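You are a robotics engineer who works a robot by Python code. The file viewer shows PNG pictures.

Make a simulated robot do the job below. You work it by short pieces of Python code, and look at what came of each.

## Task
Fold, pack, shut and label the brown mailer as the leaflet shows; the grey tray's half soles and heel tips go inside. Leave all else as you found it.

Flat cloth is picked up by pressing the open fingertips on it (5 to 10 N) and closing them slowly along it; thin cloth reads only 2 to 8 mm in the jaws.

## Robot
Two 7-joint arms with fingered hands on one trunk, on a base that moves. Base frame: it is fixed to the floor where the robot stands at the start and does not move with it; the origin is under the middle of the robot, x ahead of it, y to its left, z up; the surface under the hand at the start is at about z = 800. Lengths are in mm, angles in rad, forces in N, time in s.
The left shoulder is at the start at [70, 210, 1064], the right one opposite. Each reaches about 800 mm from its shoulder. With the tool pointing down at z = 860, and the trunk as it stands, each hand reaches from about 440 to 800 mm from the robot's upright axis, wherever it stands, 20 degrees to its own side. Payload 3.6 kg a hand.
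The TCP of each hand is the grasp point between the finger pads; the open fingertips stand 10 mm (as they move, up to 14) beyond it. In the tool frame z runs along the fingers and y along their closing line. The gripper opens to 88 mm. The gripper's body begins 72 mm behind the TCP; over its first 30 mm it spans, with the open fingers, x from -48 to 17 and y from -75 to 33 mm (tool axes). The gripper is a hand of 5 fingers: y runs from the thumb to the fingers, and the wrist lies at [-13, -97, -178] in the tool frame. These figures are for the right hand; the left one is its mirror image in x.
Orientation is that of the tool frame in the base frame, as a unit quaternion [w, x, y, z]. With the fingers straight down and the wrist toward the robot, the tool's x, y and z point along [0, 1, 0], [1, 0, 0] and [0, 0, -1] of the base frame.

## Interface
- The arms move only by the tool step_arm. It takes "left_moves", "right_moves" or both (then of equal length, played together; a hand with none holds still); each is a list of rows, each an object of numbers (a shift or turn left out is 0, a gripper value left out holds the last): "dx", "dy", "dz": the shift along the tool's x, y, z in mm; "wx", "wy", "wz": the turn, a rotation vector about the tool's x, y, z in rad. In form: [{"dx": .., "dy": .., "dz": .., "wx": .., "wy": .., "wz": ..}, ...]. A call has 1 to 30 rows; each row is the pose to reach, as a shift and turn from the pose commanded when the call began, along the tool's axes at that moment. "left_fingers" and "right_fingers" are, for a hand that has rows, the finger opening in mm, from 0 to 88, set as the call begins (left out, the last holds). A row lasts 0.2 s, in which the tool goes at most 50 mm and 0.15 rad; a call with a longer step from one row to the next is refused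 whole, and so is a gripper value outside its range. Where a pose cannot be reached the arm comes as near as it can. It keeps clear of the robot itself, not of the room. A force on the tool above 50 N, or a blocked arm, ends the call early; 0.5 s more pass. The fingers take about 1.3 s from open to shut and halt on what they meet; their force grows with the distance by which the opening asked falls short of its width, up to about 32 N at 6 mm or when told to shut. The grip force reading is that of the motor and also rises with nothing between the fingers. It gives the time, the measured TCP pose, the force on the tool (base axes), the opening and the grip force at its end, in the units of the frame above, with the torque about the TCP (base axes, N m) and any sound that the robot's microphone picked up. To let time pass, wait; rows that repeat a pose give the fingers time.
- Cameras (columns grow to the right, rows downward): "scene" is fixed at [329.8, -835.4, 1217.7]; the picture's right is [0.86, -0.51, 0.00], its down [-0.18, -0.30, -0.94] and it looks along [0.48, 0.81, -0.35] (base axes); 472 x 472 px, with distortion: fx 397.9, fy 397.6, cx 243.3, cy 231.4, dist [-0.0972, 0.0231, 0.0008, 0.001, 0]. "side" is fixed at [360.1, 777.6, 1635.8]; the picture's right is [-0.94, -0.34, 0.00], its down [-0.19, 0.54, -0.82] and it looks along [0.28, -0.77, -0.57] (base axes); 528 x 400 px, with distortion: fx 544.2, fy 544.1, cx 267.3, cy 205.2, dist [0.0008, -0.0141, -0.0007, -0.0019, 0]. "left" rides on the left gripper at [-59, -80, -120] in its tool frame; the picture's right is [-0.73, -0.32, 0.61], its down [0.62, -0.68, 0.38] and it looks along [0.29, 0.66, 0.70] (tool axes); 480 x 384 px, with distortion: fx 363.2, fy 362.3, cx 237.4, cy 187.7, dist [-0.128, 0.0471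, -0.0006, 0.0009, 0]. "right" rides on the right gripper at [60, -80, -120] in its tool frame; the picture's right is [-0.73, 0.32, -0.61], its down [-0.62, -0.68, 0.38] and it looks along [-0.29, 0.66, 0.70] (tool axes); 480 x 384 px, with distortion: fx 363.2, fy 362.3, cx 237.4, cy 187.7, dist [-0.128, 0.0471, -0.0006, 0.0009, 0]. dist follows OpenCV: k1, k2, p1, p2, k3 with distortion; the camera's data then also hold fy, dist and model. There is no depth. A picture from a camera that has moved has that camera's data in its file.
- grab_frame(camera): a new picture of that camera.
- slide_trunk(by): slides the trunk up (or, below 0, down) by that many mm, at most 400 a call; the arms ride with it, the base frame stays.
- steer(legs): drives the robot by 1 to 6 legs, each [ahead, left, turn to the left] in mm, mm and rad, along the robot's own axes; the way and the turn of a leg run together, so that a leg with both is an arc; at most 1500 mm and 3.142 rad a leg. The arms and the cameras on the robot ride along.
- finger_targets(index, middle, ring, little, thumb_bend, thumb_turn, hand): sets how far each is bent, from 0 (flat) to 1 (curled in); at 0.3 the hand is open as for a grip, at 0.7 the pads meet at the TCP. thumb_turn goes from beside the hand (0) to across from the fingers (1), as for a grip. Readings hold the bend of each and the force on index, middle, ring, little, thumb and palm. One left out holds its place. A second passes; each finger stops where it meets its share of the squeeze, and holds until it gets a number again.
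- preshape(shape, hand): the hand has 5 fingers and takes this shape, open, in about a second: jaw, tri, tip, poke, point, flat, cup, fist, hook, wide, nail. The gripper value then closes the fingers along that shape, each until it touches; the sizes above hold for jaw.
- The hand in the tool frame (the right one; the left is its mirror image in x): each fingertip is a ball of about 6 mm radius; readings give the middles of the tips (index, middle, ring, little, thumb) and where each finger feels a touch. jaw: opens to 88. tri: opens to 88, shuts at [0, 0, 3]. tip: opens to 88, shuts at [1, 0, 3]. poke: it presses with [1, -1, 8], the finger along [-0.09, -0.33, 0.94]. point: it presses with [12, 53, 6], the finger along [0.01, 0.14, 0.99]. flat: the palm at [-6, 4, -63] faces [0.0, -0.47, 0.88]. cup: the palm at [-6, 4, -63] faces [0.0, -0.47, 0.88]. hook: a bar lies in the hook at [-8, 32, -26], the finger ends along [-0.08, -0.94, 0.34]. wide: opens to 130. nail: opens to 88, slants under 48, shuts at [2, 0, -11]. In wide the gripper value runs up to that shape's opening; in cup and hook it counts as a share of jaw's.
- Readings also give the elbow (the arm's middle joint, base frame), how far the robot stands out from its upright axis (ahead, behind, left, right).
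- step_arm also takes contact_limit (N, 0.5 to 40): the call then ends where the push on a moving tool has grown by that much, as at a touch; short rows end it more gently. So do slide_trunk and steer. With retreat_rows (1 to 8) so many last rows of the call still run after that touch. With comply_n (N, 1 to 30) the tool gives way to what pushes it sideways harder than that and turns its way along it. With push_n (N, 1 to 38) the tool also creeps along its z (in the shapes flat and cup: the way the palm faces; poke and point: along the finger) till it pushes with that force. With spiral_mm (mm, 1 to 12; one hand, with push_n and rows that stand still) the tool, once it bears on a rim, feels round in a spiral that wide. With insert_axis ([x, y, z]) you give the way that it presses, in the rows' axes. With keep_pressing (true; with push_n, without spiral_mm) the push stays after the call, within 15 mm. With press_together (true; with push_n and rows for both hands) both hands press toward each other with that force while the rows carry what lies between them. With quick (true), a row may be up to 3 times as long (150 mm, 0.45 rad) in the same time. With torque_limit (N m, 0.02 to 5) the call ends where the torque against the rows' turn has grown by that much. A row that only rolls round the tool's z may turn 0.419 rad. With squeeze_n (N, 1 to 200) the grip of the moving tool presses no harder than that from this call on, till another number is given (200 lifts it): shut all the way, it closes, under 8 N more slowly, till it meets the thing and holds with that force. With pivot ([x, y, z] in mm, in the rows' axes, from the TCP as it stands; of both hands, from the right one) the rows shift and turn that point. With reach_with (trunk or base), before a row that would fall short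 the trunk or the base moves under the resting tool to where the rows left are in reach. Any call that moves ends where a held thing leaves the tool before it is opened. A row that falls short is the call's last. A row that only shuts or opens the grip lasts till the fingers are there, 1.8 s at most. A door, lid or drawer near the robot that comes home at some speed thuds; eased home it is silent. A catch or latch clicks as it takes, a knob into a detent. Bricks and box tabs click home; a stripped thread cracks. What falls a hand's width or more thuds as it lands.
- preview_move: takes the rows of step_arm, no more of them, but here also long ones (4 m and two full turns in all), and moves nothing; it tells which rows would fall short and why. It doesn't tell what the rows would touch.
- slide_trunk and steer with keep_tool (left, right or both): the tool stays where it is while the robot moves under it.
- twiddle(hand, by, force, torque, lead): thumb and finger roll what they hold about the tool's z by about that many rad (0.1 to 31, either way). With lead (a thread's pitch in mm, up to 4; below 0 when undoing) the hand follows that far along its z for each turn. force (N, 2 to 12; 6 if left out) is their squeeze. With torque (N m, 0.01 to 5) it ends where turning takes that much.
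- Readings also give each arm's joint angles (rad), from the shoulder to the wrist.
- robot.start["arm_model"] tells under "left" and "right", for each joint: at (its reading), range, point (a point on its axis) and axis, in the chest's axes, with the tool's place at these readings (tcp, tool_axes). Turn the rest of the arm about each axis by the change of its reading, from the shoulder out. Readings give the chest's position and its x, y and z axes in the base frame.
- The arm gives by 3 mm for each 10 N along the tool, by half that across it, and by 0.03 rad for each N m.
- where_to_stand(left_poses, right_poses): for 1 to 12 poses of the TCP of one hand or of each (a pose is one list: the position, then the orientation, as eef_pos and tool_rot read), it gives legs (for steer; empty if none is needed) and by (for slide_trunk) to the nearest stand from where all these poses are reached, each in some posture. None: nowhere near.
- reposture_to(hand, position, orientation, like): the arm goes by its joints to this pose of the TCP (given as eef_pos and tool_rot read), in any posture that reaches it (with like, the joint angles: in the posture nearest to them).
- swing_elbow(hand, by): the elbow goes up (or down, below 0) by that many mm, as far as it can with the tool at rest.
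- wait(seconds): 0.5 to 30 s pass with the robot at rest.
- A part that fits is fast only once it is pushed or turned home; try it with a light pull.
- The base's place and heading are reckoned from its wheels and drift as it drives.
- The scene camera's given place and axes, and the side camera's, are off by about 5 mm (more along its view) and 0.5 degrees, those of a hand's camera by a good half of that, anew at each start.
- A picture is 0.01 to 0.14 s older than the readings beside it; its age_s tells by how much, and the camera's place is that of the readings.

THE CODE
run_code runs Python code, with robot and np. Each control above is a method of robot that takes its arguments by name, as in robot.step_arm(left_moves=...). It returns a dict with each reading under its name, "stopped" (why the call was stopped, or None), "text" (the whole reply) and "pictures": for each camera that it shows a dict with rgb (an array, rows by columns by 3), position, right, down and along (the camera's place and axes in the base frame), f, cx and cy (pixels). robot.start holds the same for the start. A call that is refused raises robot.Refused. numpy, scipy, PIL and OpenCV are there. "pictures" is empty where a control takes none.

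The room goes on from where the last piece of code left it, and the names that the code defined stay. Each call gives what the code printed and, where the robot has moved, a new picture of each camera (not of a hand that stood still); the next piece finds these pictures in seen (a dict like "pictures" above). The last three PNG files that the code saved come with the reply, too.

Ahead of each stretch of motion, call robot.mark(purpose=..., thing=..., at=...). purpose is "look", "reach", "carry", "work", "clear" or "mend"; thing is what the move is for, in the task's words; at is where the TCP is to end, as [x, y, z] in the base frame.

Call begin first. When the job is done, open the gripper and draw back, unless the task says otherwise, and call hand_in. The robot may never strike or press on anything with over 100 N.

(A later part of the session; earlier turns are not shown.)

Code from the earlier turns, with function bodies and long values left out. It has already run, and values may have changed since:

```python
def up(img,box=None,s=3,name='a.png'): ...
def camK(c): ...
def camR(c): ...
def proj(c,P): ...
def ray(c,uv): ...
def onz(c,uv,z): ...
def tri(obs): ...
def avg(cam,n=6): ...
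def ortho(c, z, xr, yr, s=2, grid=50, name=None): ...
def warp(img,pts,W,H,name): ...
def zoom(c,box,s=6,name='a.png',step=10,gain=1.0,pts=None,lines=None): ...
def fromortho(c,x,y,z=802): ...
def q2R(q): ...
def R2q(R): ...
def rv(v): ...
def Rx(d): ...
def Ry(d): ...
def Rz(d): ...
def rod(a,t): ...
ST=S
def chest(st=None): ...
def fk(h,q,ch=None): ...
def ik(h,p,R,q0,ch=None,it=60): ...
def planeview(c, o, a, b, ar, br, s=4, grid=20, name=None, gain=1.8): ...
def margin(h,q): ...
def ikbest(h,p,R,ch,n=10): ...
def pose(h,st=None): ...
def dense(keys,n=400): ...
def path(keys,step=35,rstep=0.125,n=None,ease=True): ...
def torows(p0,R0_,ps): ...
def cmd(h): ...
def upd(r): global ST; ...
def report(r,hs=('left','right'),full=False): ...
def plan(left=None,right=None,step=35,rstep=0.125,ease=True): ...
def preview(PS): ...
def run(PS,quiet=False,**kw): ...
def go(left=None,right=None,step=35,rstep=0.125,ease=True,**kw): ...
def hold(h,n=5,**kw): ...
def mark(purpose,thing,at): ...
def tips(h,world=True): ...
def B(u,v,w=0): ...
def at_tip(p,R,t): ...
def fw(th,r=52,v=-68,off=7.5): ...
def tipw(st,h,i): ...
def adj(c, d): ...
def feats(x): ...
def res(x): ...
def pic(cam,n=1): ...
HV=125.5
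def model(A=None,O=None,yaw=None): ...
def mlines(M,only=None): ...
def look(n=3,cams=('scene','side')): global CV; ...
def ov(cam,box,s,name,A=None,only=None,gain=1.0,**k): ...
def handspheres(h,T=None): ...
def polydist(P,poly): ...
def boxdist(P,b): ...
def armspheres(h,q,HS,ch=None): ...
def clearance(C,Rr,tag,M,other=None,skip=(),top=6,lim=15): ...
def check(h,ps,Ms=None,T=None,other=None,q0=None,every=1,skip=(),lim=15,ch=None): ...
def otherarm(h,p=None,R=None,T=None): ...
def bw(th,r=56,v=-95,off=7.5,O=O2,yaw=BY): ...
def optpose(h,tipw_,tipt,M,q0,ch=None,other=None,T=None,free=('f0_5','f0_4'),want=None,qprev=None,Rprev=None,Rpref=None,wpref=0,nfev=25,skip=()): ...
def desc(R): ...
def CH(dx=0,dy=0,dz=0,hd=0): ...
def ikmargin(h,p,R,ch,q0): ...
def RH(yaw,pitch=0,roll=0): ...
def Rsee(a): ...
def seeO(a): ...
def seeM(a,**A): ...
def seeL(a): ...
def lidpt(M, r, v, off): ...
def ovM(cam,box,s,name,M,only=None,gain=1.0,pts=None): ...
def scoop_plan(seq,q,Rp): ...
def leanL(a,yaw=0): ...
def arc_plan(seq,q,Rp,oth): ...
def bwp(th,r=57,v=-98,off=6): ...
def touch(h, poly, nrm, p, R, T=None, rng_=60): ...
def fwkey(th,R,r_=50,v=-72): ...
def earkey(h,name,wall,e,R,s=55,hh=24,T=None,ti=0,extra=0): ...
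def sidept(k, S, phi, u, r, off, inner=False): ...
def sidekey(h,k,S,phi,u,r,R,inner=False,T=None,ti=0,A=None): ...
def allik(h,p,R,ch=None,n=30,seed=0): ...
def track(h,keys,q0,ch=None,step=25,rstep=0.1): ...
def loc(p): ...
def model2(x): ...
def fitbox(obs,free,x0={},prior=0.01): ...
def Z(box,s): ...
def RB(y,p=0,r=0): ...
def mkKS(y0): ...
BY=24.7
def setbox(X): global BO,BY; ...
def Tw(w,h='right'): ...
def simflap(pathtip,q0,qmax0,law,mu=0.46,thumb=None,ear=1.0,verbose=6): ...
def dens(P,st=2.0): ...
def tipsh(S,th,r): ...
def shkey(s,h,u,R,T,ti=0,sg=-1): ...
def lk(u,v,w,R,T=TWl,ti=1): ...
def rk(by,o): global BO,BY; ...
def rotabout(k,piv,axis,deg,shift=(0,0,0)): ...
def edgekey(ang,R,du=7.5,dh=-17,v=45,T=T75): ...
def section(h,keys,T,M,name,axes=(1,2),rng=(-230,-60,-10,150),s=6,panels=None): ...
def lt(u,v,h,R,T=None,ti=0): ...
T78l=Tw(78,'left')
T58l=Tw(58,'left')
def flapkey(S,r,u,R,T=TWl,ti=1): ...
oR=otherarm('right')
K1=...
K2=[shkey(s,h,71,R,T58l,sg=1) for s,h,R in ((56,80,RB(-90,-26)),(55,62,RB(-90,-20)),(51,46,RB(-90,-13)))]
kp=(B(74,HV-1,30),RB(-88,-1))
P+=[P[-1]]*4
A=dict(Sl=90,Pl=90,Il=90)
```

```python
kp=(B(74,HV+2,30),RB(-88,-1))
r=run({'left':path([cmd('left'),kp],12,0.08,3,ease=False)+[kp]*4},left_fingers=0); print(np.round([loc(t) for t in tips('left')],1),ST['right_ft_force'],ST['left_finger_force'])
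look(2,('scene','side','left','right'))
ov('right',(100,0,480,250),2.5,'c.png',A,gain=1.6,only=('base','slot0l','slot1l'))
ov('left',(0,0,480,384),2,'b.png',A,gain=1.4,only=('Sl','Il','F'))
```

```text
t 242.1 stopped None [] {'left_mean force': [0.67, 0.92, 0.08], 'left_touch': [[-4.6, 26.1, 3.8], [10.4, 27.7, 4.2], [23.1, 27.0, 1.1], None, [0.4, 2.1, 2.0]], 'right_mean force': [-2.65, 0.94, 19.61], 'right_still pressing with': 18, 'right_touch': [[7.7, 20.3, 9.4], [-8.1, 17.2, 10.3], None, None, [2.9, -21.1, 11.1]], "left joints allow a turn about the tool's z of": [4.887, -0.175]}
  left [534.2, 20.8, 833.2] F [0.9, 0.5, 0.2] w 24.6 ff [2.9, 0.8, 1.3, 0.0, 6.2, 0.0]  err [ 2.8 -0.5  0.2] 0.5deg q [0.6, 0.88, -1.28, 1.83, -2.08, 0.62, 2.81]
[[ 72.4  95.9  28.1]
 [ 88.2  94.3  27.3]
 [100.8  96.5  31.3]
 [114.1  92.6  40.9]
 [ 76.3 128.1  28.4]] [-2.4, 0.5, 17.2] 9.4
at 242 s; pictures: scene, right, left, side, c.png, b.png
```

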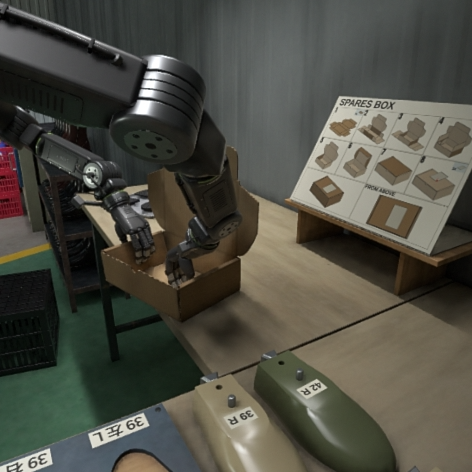

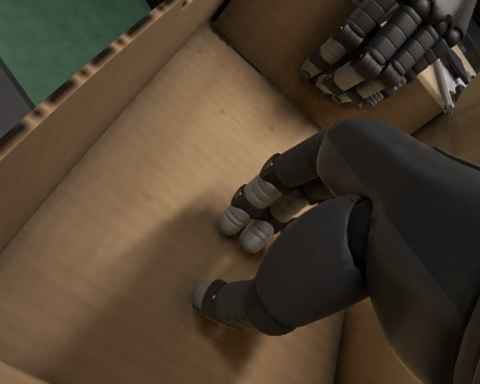

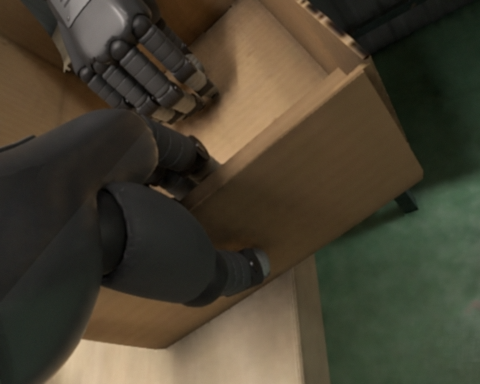

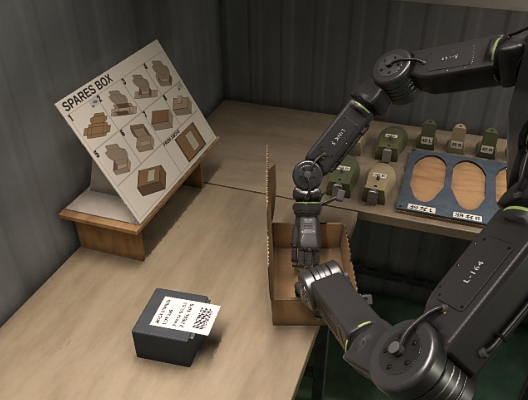

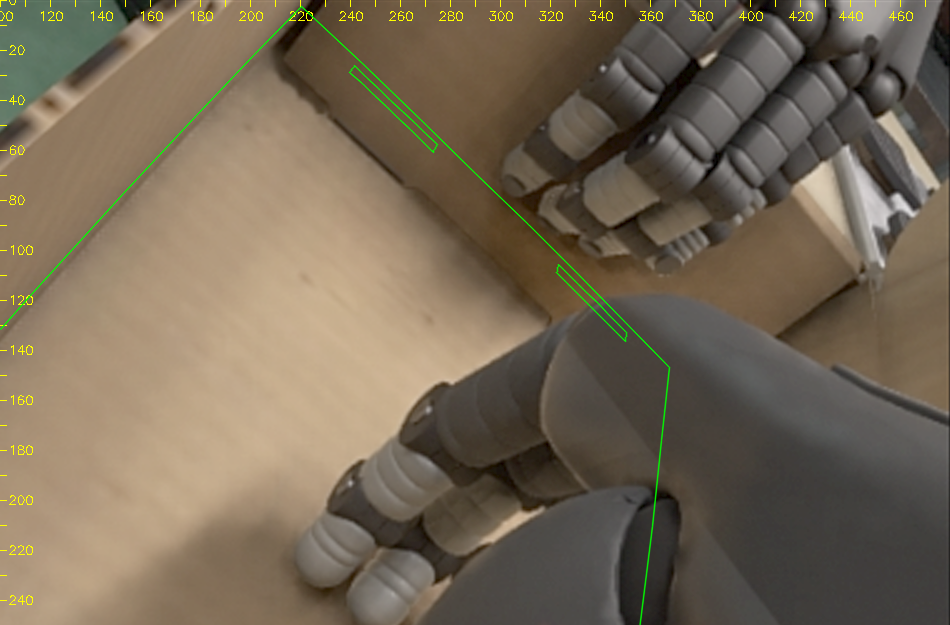

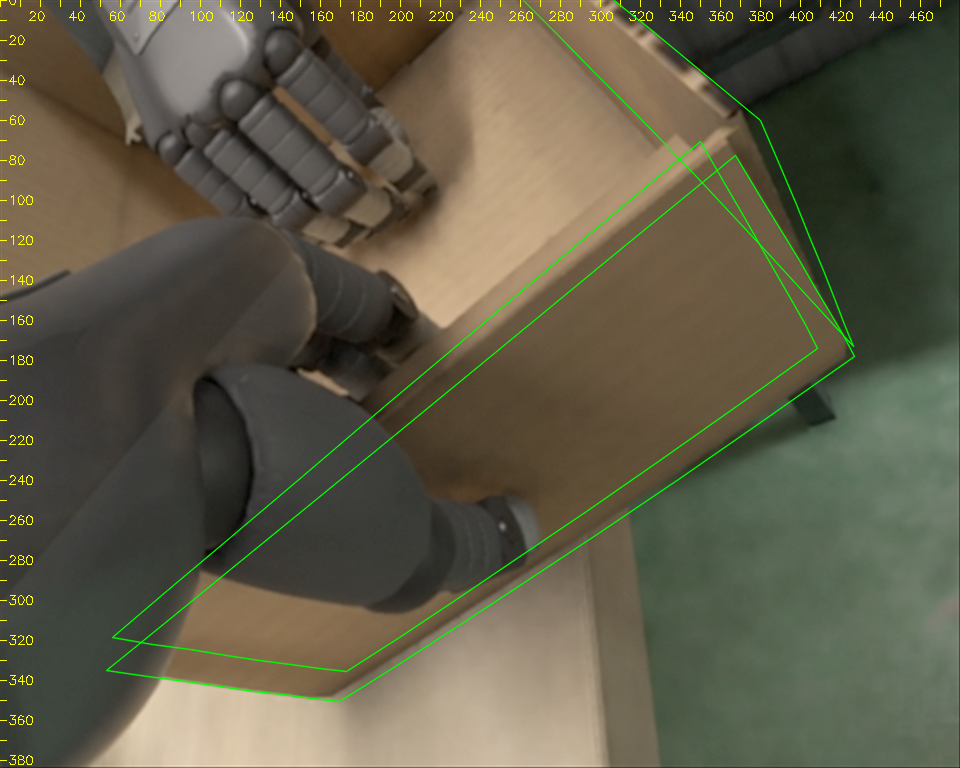

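```python
kp=(B(74,HV+4,30),RB(-88,-1))
r=run({'left':[kp]*6},left_fingers=0,squeeze_n=28); print(np.round([loc(t) for t in tips('left')],1),ST['right_ft_force'],ST['left_finger_force'])
look(2,('scene','side','left','right'))
ov('right',(100,0,480,250),2.5,'c.png',A,gain=1.6,only=('base','slot0l','slot1l'))
ov('left',(0,0,480,384),2,'b.png',A,gain=1.4,only=('Sl','Il','F'))
```

```text
t 243.9 stopped None [] {'left_mean force': [0.91, 1.38, 1.97], 'left_touch': [[-3.6, 27.1, 3.9], [8.7, 27.2, 3.9], [22.7, 25.9, 1.4], None, [0.5, 2.8, 1.2]], 'right_mean force': [-1.43, 0.74, 18.04], 'right_still pressing with': 18, 'right_touch': [[9.2, 20.3, 10.2], [-8.3, 16.9, 10.4], None, None, [3.5, -23.8, 10.1]], "left joints allow a turn about the tool's z of": [4.887, -0.175]}
  left [533.5, 22.2, 833.6] F [-0.1, 1.5, 3.3] w 21.3 ff [12.2, 5.5, 4.2, 0.0, 23.1, 0.0]  err [ 2.8 -1.   0.6] 0.1deg q [0.6, 0.89, -1.28, 1.83, -2.06, 0.62, 2.79]
[[ 72.2  98.4  28.2]
 [ 86.3  98.1  28.4]
 [100.3  98.3  31.9]
 [112.7  97.8  39.4]
 [ 76.1 127.1  29. ]] [-0.6, -0.3, 15.8] 28.0
at 244 s; pictures: scene, right, left, side, c.png, b.png
```

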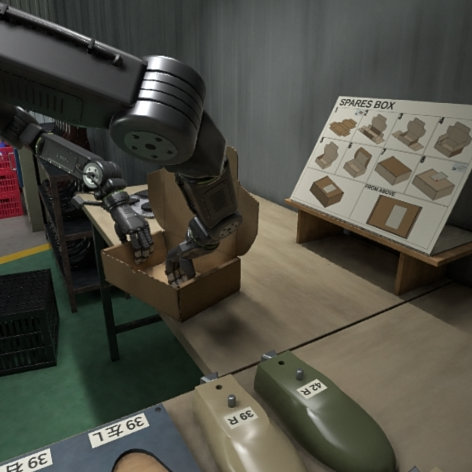

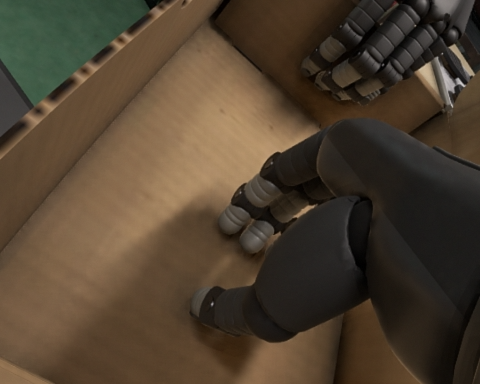

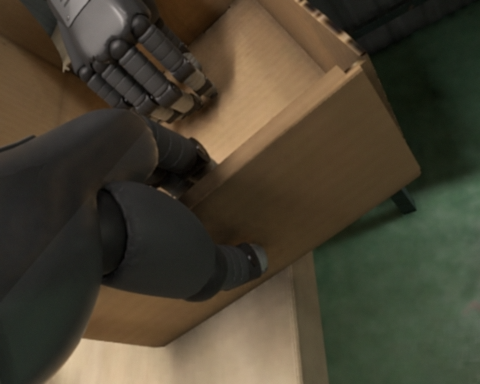

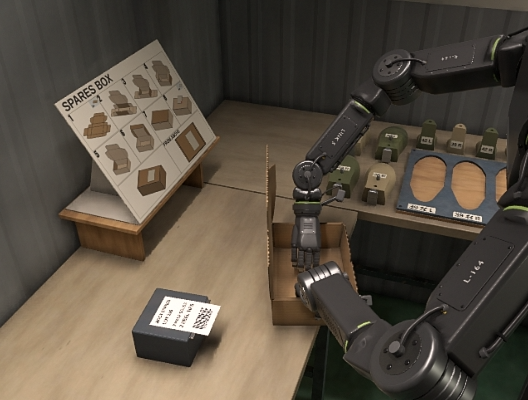

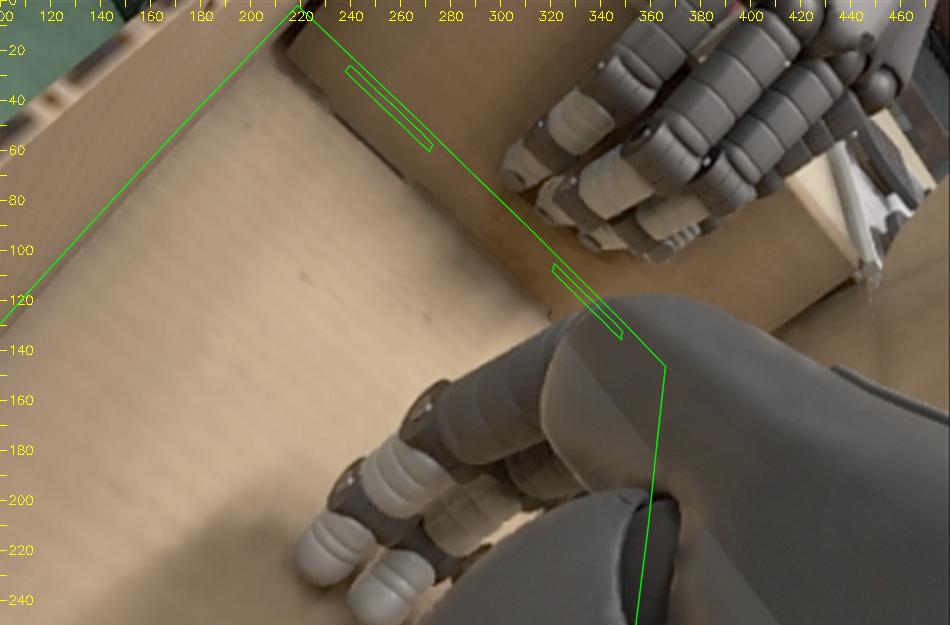

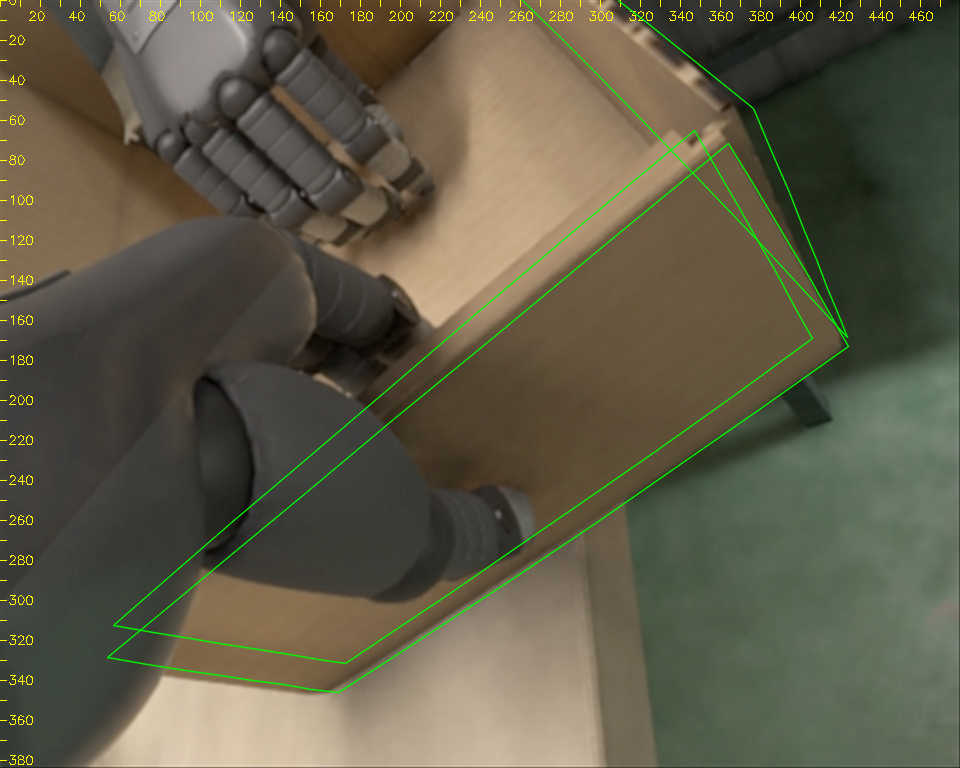

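```python
look(8,('scene','side','left','right'))
zoom(CV['right'],(190,0,340,140),7,'a.png',gain=1.8)
zoom(CV['left'],(290,20,440,200),6,'b.png',gain=1.4)
zoom(CV['right'],(380,30,480,160),7,'c.png',gain=1.8)
```

```text
at 244 s; pictures: a.png, b.png, c.png
```

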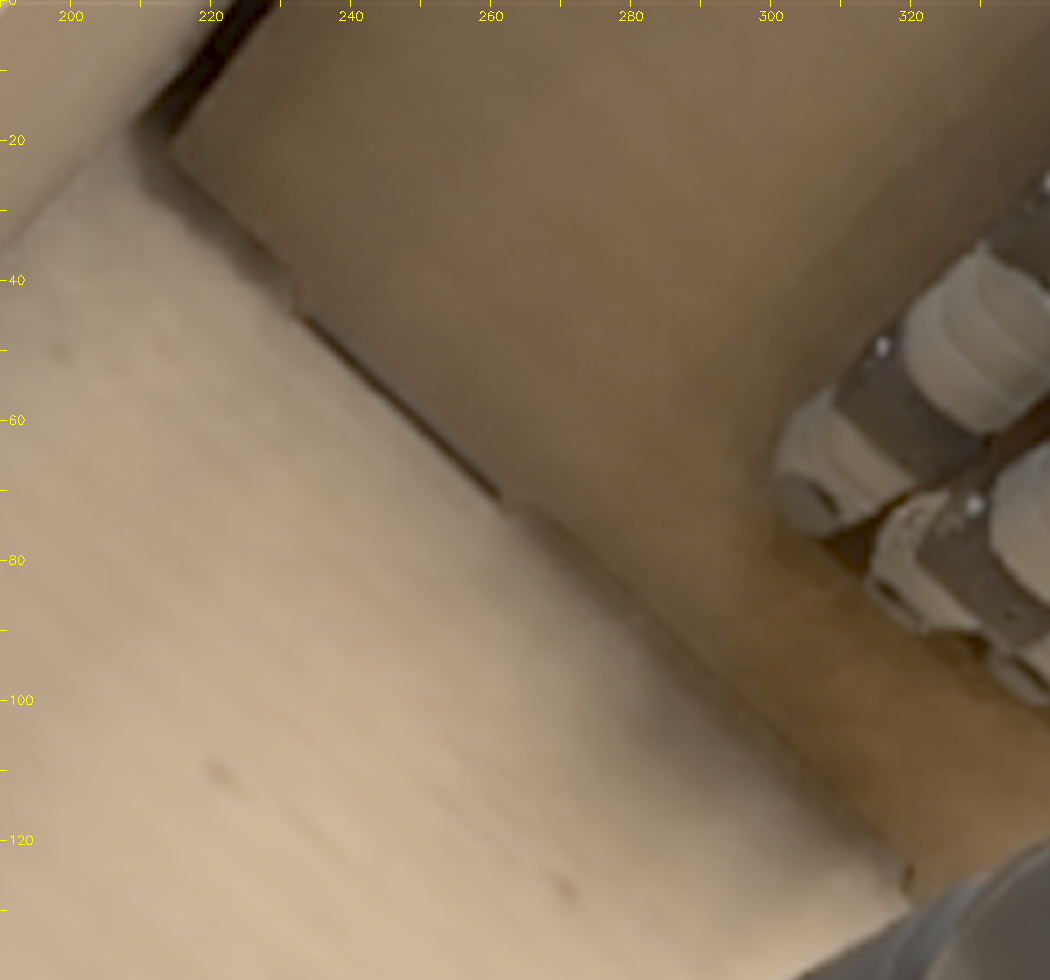

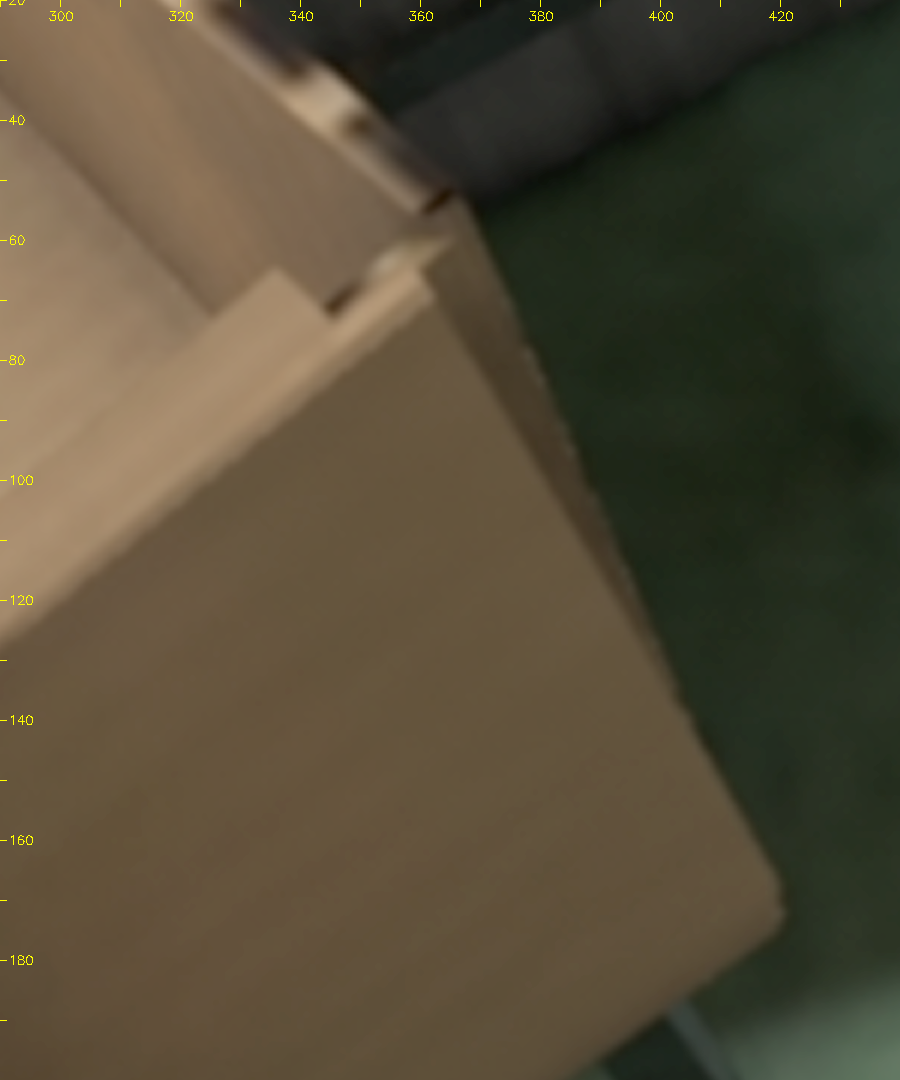

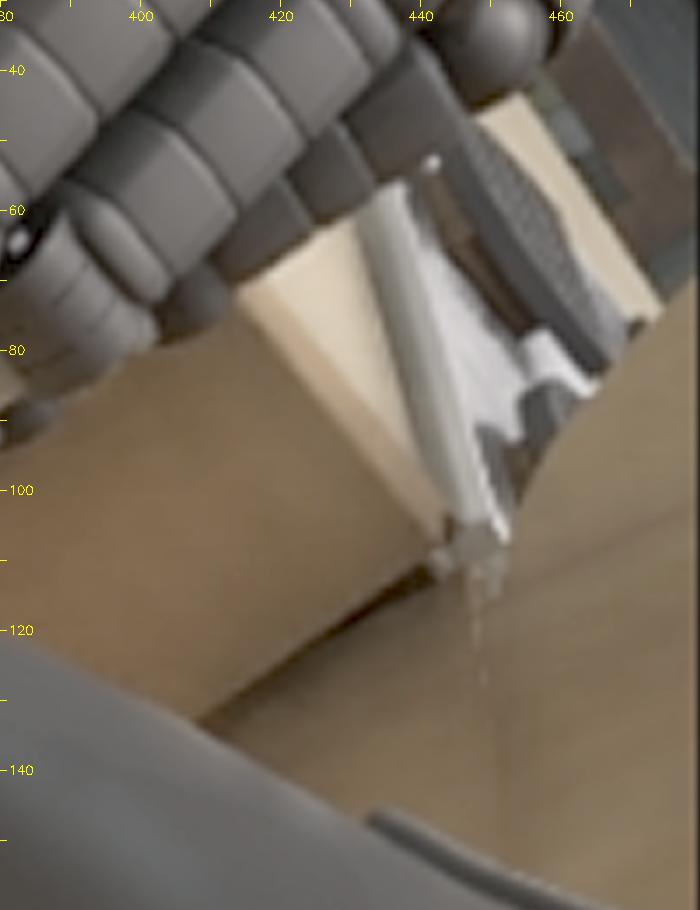

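```python
za=Z((190,0),7); zb=Z((290,20),6); zc=Z((380,30),7)
for nm,px in (('tab a',za(296,315)),('tab b',za(510,512)),('corner',za(168,148)),('wall foot',za(0,250)),('wall foot',za(130,130))):
    print(nm,[np.round(loc(onz(CV['right'],px,z)),1) for z in (803,806)])
for nm,px,zs_ in (('outer top',zb(432,297),(870,873)),('outer top in',zb(412,265),(870,873)),('strip out',zb(335,320),(870,873)),('strip in',zb(277,268),(870,873,876)),('ear top out',zb(452,238),(868,871)),('base corner',zb(785,915),(800,803))):
    print(nm,[np.round(loc(onz(CV['left'],px,z)),1) for z in zs_])
print(CV['left']['position'],loc(CV['left']['position']),loc(CV['right']['position']))
```

```text
Traceback (most recent call last):
  File "code156", line 4, in <module>
    print(nm,[np.round(loc(onz(CV['right'],px,z)),1) for z in (803,806)])
                       ~~~^^^^^^^^^^^^^^^^^^^^^^^
  File "code73", line 8, in loc
    def loc(p): return Rz(-BY)@(np.array(p)-BO)
                       ~~~~~~~^^~~~~~~~~~~~~~~~
ValueError: matmul: Input operand 1 has a mismatch in its core dimension 0, with gufunc signature (n?,k),(k,m?)->(n?,m?) (size 1 is different from 3)
at 244 s; pictures: none, as the robot has not moved
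```

```python
oz=lambda c,px,z: np.array(onz(c,px,z)).reshape(-1)
for nm,px in (('tab a',za(296,315)),('tab b',za(510,512)),('corner',za(168,148)),('wall foot',za(0,250)),('wall foot',za(130,130))):
    print(nm,[np.round(loc(oz(CV['right'],px,z)),1) for z in (803,806)])
for nm,px,zs_ in (('outer top',zb(432,297),(870,873)),('outer top in',zb(412,265),(870,873)),('strip out',zb(335,320),(870,873)),('strip in',zb(277,268),(870,873,876)),('ear top out',zb(452,238),(868,871)),('base corner',zb(785,915),(800,803))):
    print(nm,[np.round(loc(oz(CV['left'],px,z)),1) for z in zs_])
print(CV['left']['position'],loc(CV['left']['position']),loc(CV['right']['position']))
```

```text
tab a [array([25.6, 95.2,  0. ]), array([25.3, 90.3,  3. ])]
tab b [array([53.8, 95.6,  0. ]), array([52.8, 90.6,  3. ])]
corner [array([  6.5, 101.7,   0. ]), array([ 6.6, 96.7,  3. ])]
wall foot [array([ 1.6, 70.3,  0. ]), array([ 1.9, 65.9,  3. ])]
wall foot [array([ 2.8, 99.5,  0. ]), array([ 3. , 94.4,  3. ])]
outer top [array([  0.5, 121.8,  67. ]), array([  1.1, 124.9,  70. ])]
outer top in [array([  0., 119.,  67.]), array([  0.6, 122.2,  70. ])]
strip out [array([  4.6, 118.5,  67. ]), array([  5.1, 121.7,  70. ])]
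strip in [array([  4.8, 112.4,  67. ]), array([  5.2, 115.8,  70. ]), array([  5.7, 119.3,  73. ])]
ear top out [array([ -2.7, 117.2,  65. ]), array([ -2. , 120.4,  68. ])]
base corner [array([  1.6, 122.7,  -3. ]), array([  1.9, 124.4,   0. ])]
[449.6  75.7 951.6] [ 15.9 206.7 148.6] [  12.  -124.   133.3]
at 244 s; pictures: none, as the robot has not moved
```

```python
k0=cmd('left'); piv=tips('left')[4]; ax=Rz(BY)@np.array([1.,0,0])
k1=rotabout(k0,piv,ax,-9); print(desc(k0[1]),desc(k1[1]),[np.round(loc(k1[0]+k1[1]@np.array(t)),1) for t in np.array(ST['left_fingertips'])[[0,4]]])
P=path([k0,k1],12,0.04,4,ease=False)+[k1]*3
preview({'left':P})
```

```text
yaw -68 pitch -1 roll -0 yaw -68 pitch -10 roll -0 [array([ 69.8, 100.4,  31.8]), array([ 73.8, 128.8,  28.1])]
7 rows; every row is in reach
left fingertips at the last pose, as now bent (base frame): [[539.0, -5.0, 835.0], [553.0, -1.0, 835.0], [566.0, 5.0, 838.0], [576.0, 10.0, 847.0], [533.0, 23.0, 831.0]]
at 244 s; pictures: scene, side
```

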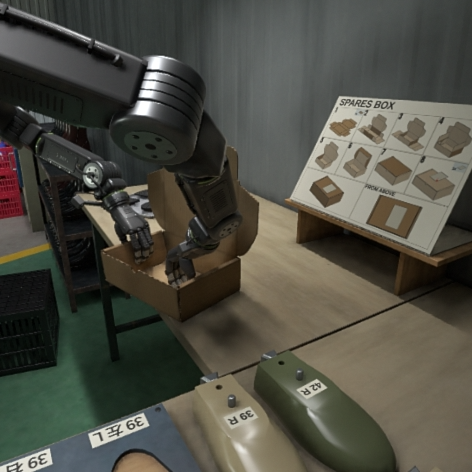

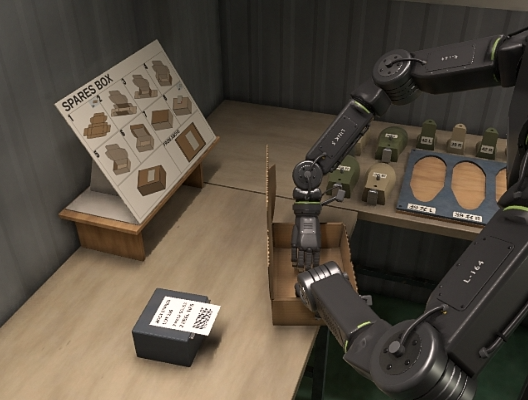

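```python
mark('work','left inner wall of the brown mailer: press it out against the ears',k1[0])
r=run({'left':P},left_fingers=0,squeeze_n=200); print(np.round([loc(t) for t in tips('left')],1),ST['right_ft_force'],ST['left_finger_force'])
look(3,('scene','side','left','right'))
ov('right',(100,0,480,250),2.5,'c.png',A,gain=1.6,only=('base','slot0l','slot1l'))
zoom(CV['left'],(200,0,460,260),3.6,'b.png',gain=1.4)
```

```text
t 246.0 stopped None [] {'left_mean force': [-1.45, 3.05, -0.05], 'left_touch': [[-4.8, 19.0, 2.2], [9.8, 19.5, 2.7], [22.7, 19.7, -0.8], [38.9, 23.0, -39.3], [-1.3, 6.4, 1.6]], 'right_mean force': [-1.36, 0.48, 18.52], 'right_still pressing with': 18, 'right_touch': [[8.3, 17.8, 10.5], [-6.8, 17.6, 11.0], None, None, [2.4, -19.1, 10.4]], "left joints allow a turn about the tool's z of": [4.712, 0.0]}
  left [532.1, 24.3, 831.8] F [-2.1, 2.5, 0.4] w 15.5 ff [9.7, 1.4, 0.7, 8.6, 24.0, 0.0]  err [ 1.5  1.  -0.8] 1.3deg q [0.56, 0.93, -1.29, 1.8, -1.83, 0.44, 2.54]
[[ 70.7 108.1  29.2]
 [ 86.4 107.2  30.6]
 [ 99.4 107.5  32.7]
 [111.6  98.8  43.8]
 [ 75.2 126.9  29.3]] [-1.3, 0.8, 18.3] 32.0
at 246 s; pictures: scene, left, side, c.png, b.png
```

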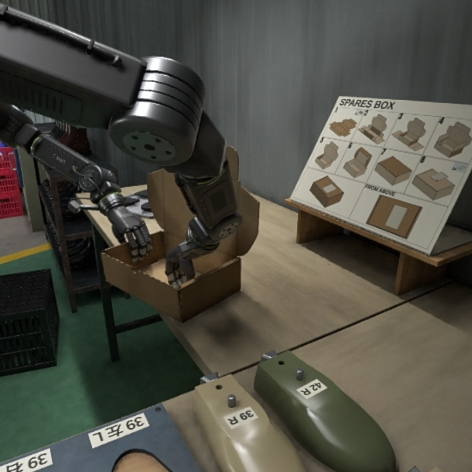

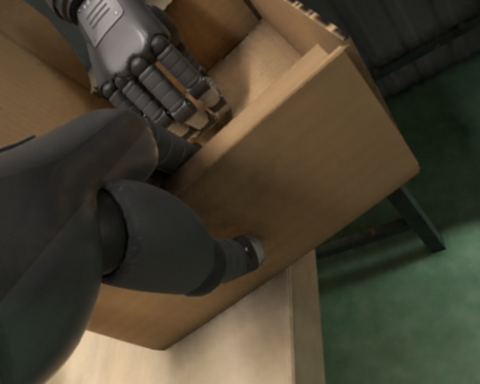

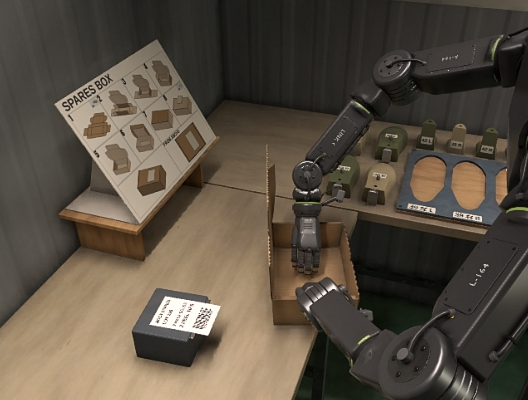

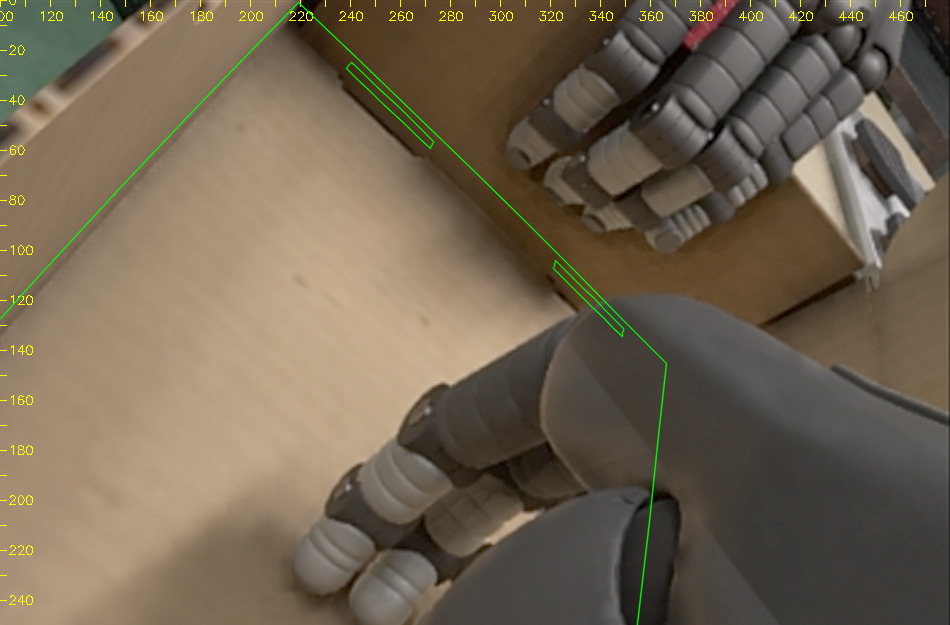

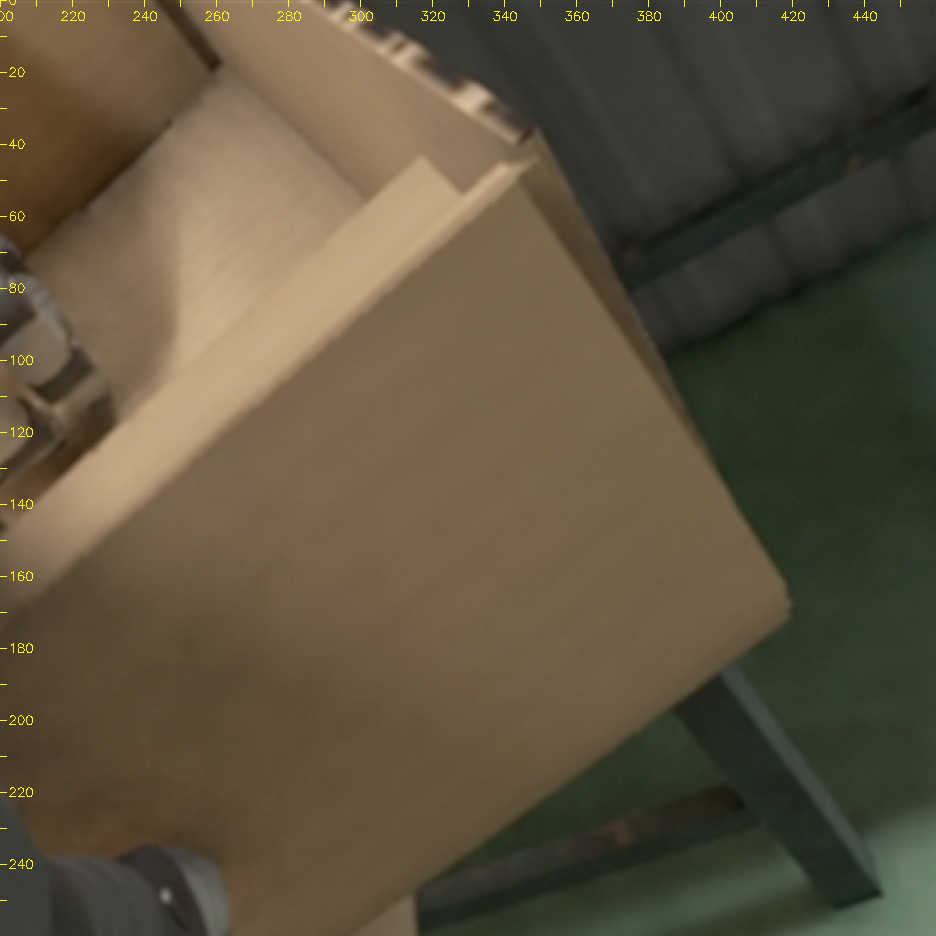

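```python
look(10,('right','left'))
zoom(CV['right'],(200,0,340,135),7.5,'a.png',gain=2.0)
print(loc(pose('left')[0]),desc(pose('left')[1]))
```

```text
[ 75.7 130.   28.8] yaw -68 pitch -9 roll 0
at 246 s; pictures: a.png
```

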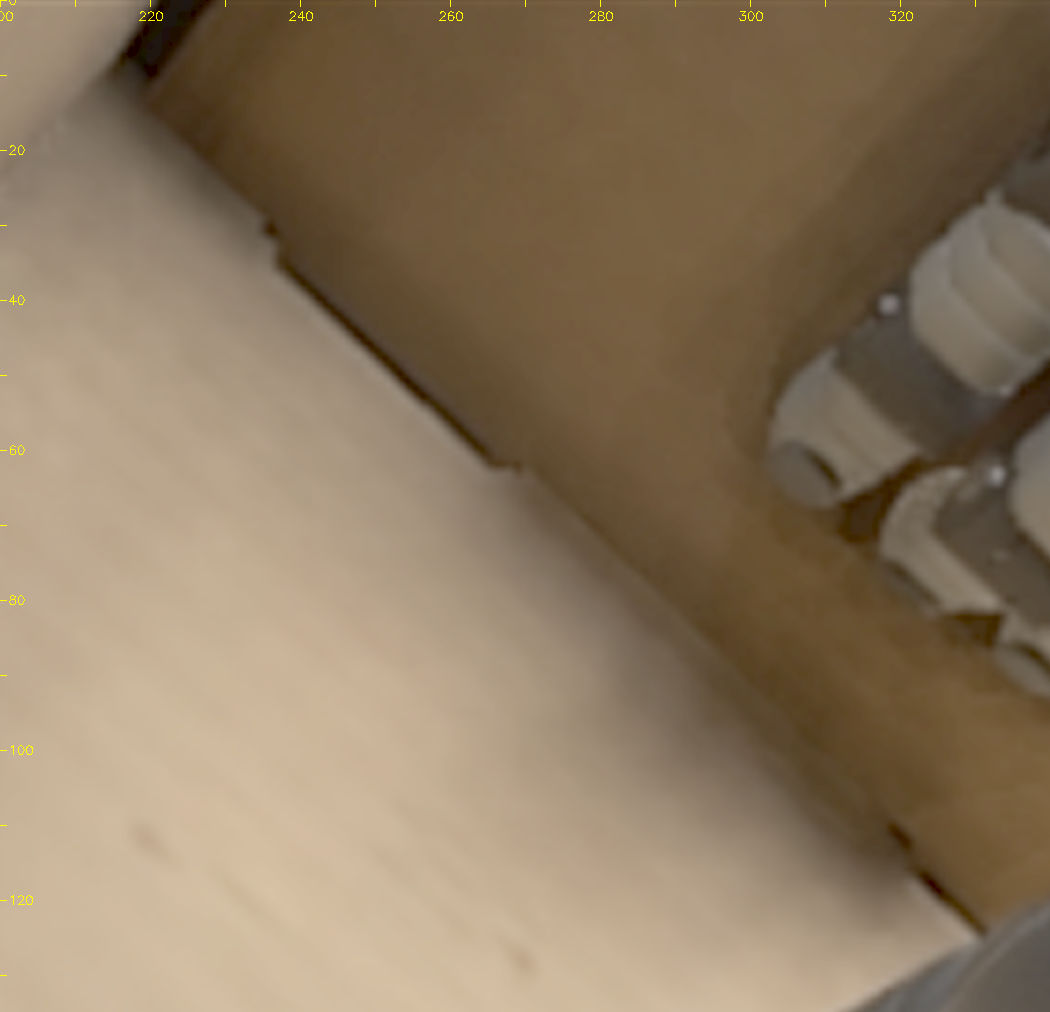

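```python
k2=(B(73.5,127,14),RB(-88,-1))
mark('work','left inner wall of the brown mailer: press its foot out to the slots',k2[0])
r=run({'left':path([cmd('left'),k2],6,0.05,4,ease=False)},left_fingers=0,squeeze_n=6); print(np.round([loc(t) for t in tips('left')],1),ST['right_ft_force'])
if not r['stopped']:
    r=hold('left',4,left_fingers=0,squeeze_n=200); print(np.round([loc(t) for t in tips('left')],1),ST['right_ft_force'])
look(6,('right','left'))
zoom(CV['right'],(200,0,340,135),7.5,'a.png',gain=2.0)
```

```text
t 247.4 stopped None [] {'left_touch': [None, None, None, [39.8, 16.0, -54.9], [-0.2, 4.1, 0.9]], 'right_still pressing with': 18, 'right_touch': [[8.3, 18.8, 10.5], [-6.6, 16.4, 9.7], None, None, [3.7, -21.0, 9.8]], "left joints allow a turn about the tool's z of": [4.887, -0.175]}
  left [533.6, 22.4, 818.7] F [-1.4, 5.8, 2.6] w 19.2 ff [0.0, 0.1, 0.1, 1.0, 6.2, 0.0]  err [2.5 1.7 1.7] 0.2deg q [0.58, 0.86, -1.28, 1.78, -2.06, 0.6, 2.76]
[[ 73.  102.3  13.2]
 [ 87.3  97.7  13.9]
 [101.  102.   15.8]
 [113.7  96.   26.6]
 [ 76.8 127.6  14.5]] [-1.1, 0.9, 18.8]
t 248.9 stopped None [] {'left_mean force': [-2.96, 7.39, 4.37], 'left_touch': [[-4.9, 16.8, 1.5], [9.5, 16.5, 1.7], [23.0, 16.7, 0.2], [39.9, 17.0, -54.7], [0.3, 6.8, 1.0]], 'right_mean force': [0.25, -0.13, 18.95], 'right_still pressing with': 18, 'right_touch': [[7.7, 19.1, 10.0], [-6.9, 16.2, 10.5], None, None, [2.9, -23.2, 9.7]], "left joints allow a turn about the tool's z of": [4.887, -0.175]}
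  left [532.0, 22.4, 818.2] F [-3.8, 9.9, 5.4] w 9.4 ff [11.4, 2.6, 2.2, 5.4, 31.9, 0.1]  err [0.9 1.7 1.2] 0.9deg q [0.58, 0.86, -1.29, 1.78, -2.06, 0.61, 2.76]
[[ 70.3 109.9  13.4]
 [ 84.2 107.3  13.4]
 [ 98.5 107.6  15.4]
 [111.4  98.3  25.9]
 [ 75.8 124.6  14.6]] [2.0, -1.7, 19.3]
at 249 s; pictures: scene, left, side, a.png
```

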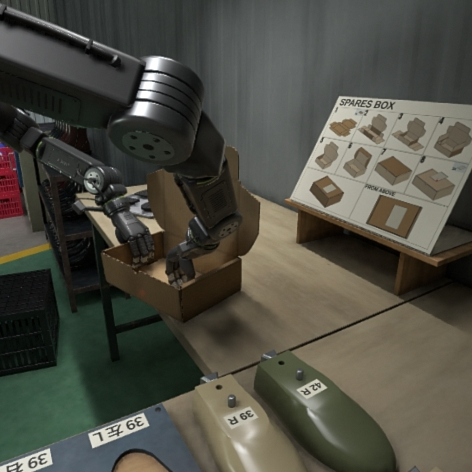

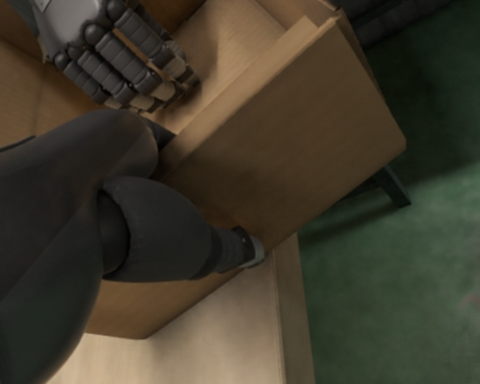

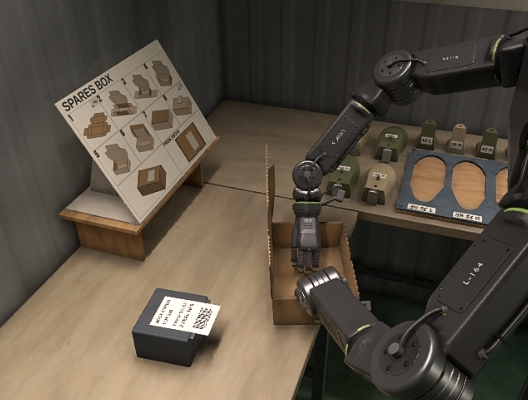

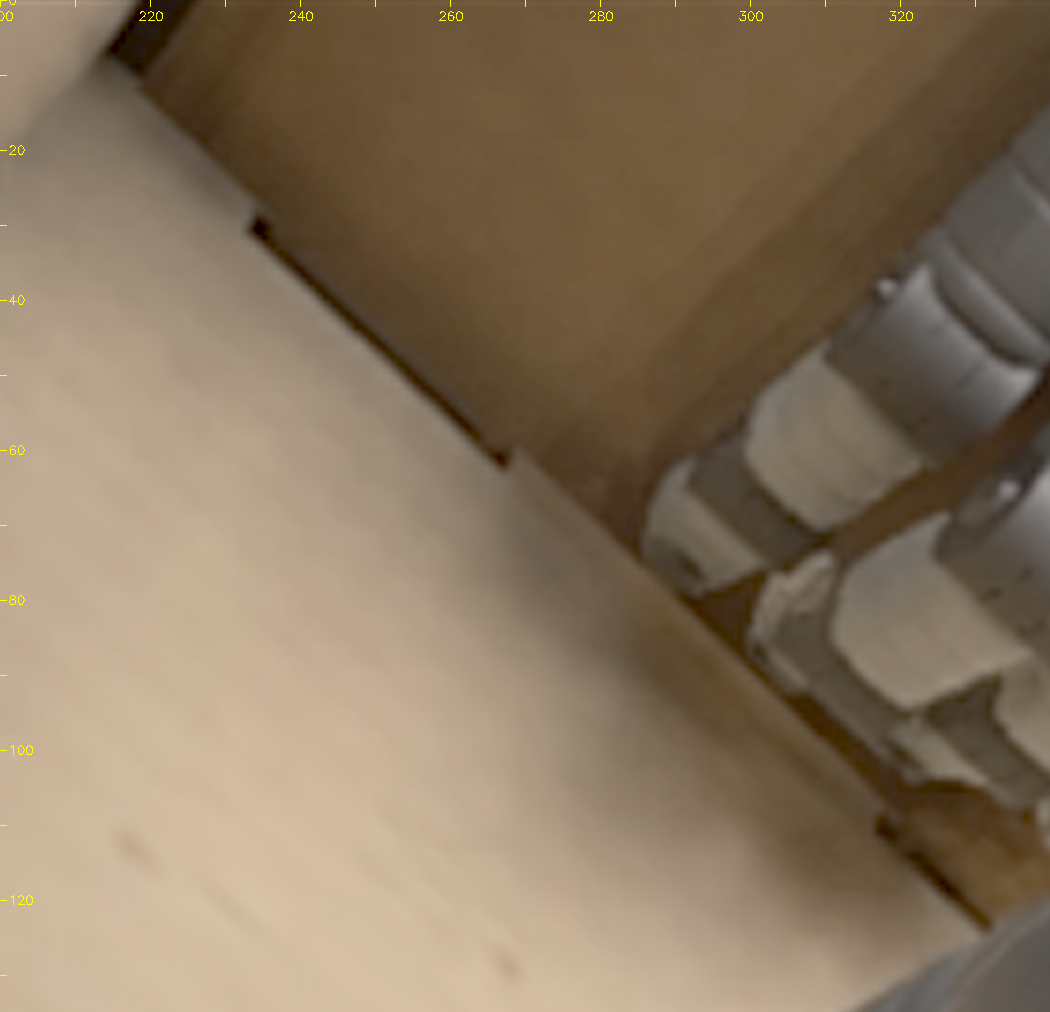

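```python
k3=(cmd('left')[0]+Rz(BY)@np.array([0,2.5,0]),cmd('left')[1])
mark('work','left inner wall of the brown mailer: press its top down so the tabs click',k3[0]-[0,0,6])
r=run({'left':[k3]*7},left_fingers=0,squeeze_n=9,push_n=20); print(np.round([loc(t) for t in tips('left')],1),ST['right_ft_force'])
look(6,('right','left'))
zoom(CV['right'],(200,0,340,135),7.5,'a.png',gain=2.0)
```

```text
t 250.9 stopped None [] {'left_mean force': [-3.27, 3.75, 14.32], 'left_touch': [[-5.1, 15.5, 2.7], None, None, [41.4, 16.4, -59.5], [1.8, 6.1, 2.3]], 'right_mean force': [1.95, 0.56, 17.36], 'right_still pressing with': 18, 'right_touch': [[8.3, 19.9, 10.0], [-7.4, 16.9, 9.9], None, None, None], "left joints allow a turn about the tool's z of": [4.887, -0.175], 'heard': 'click, click'}
  left [532.4, 22.6, 812.0] F [-2.7, 1.8, 16.0] w 11.0 ff [0.4, 0.0, 0.0, 10.7, 10.4, 2.0]  q [0.57, 0.85, -1.29, 1.77, -2.07, 0.59, 2.74]
[[ 71.2 107.4   5.9]
 [ 84.9 102.5   7.2]
 [ 99.6 107.    8.8]
 [112.5 101.6  21. ]
 [ 76.6 126.6   6.7]] [0.0, 3.1, 15.2]
at 251 s; pictures: scene, left, side, a.png
```

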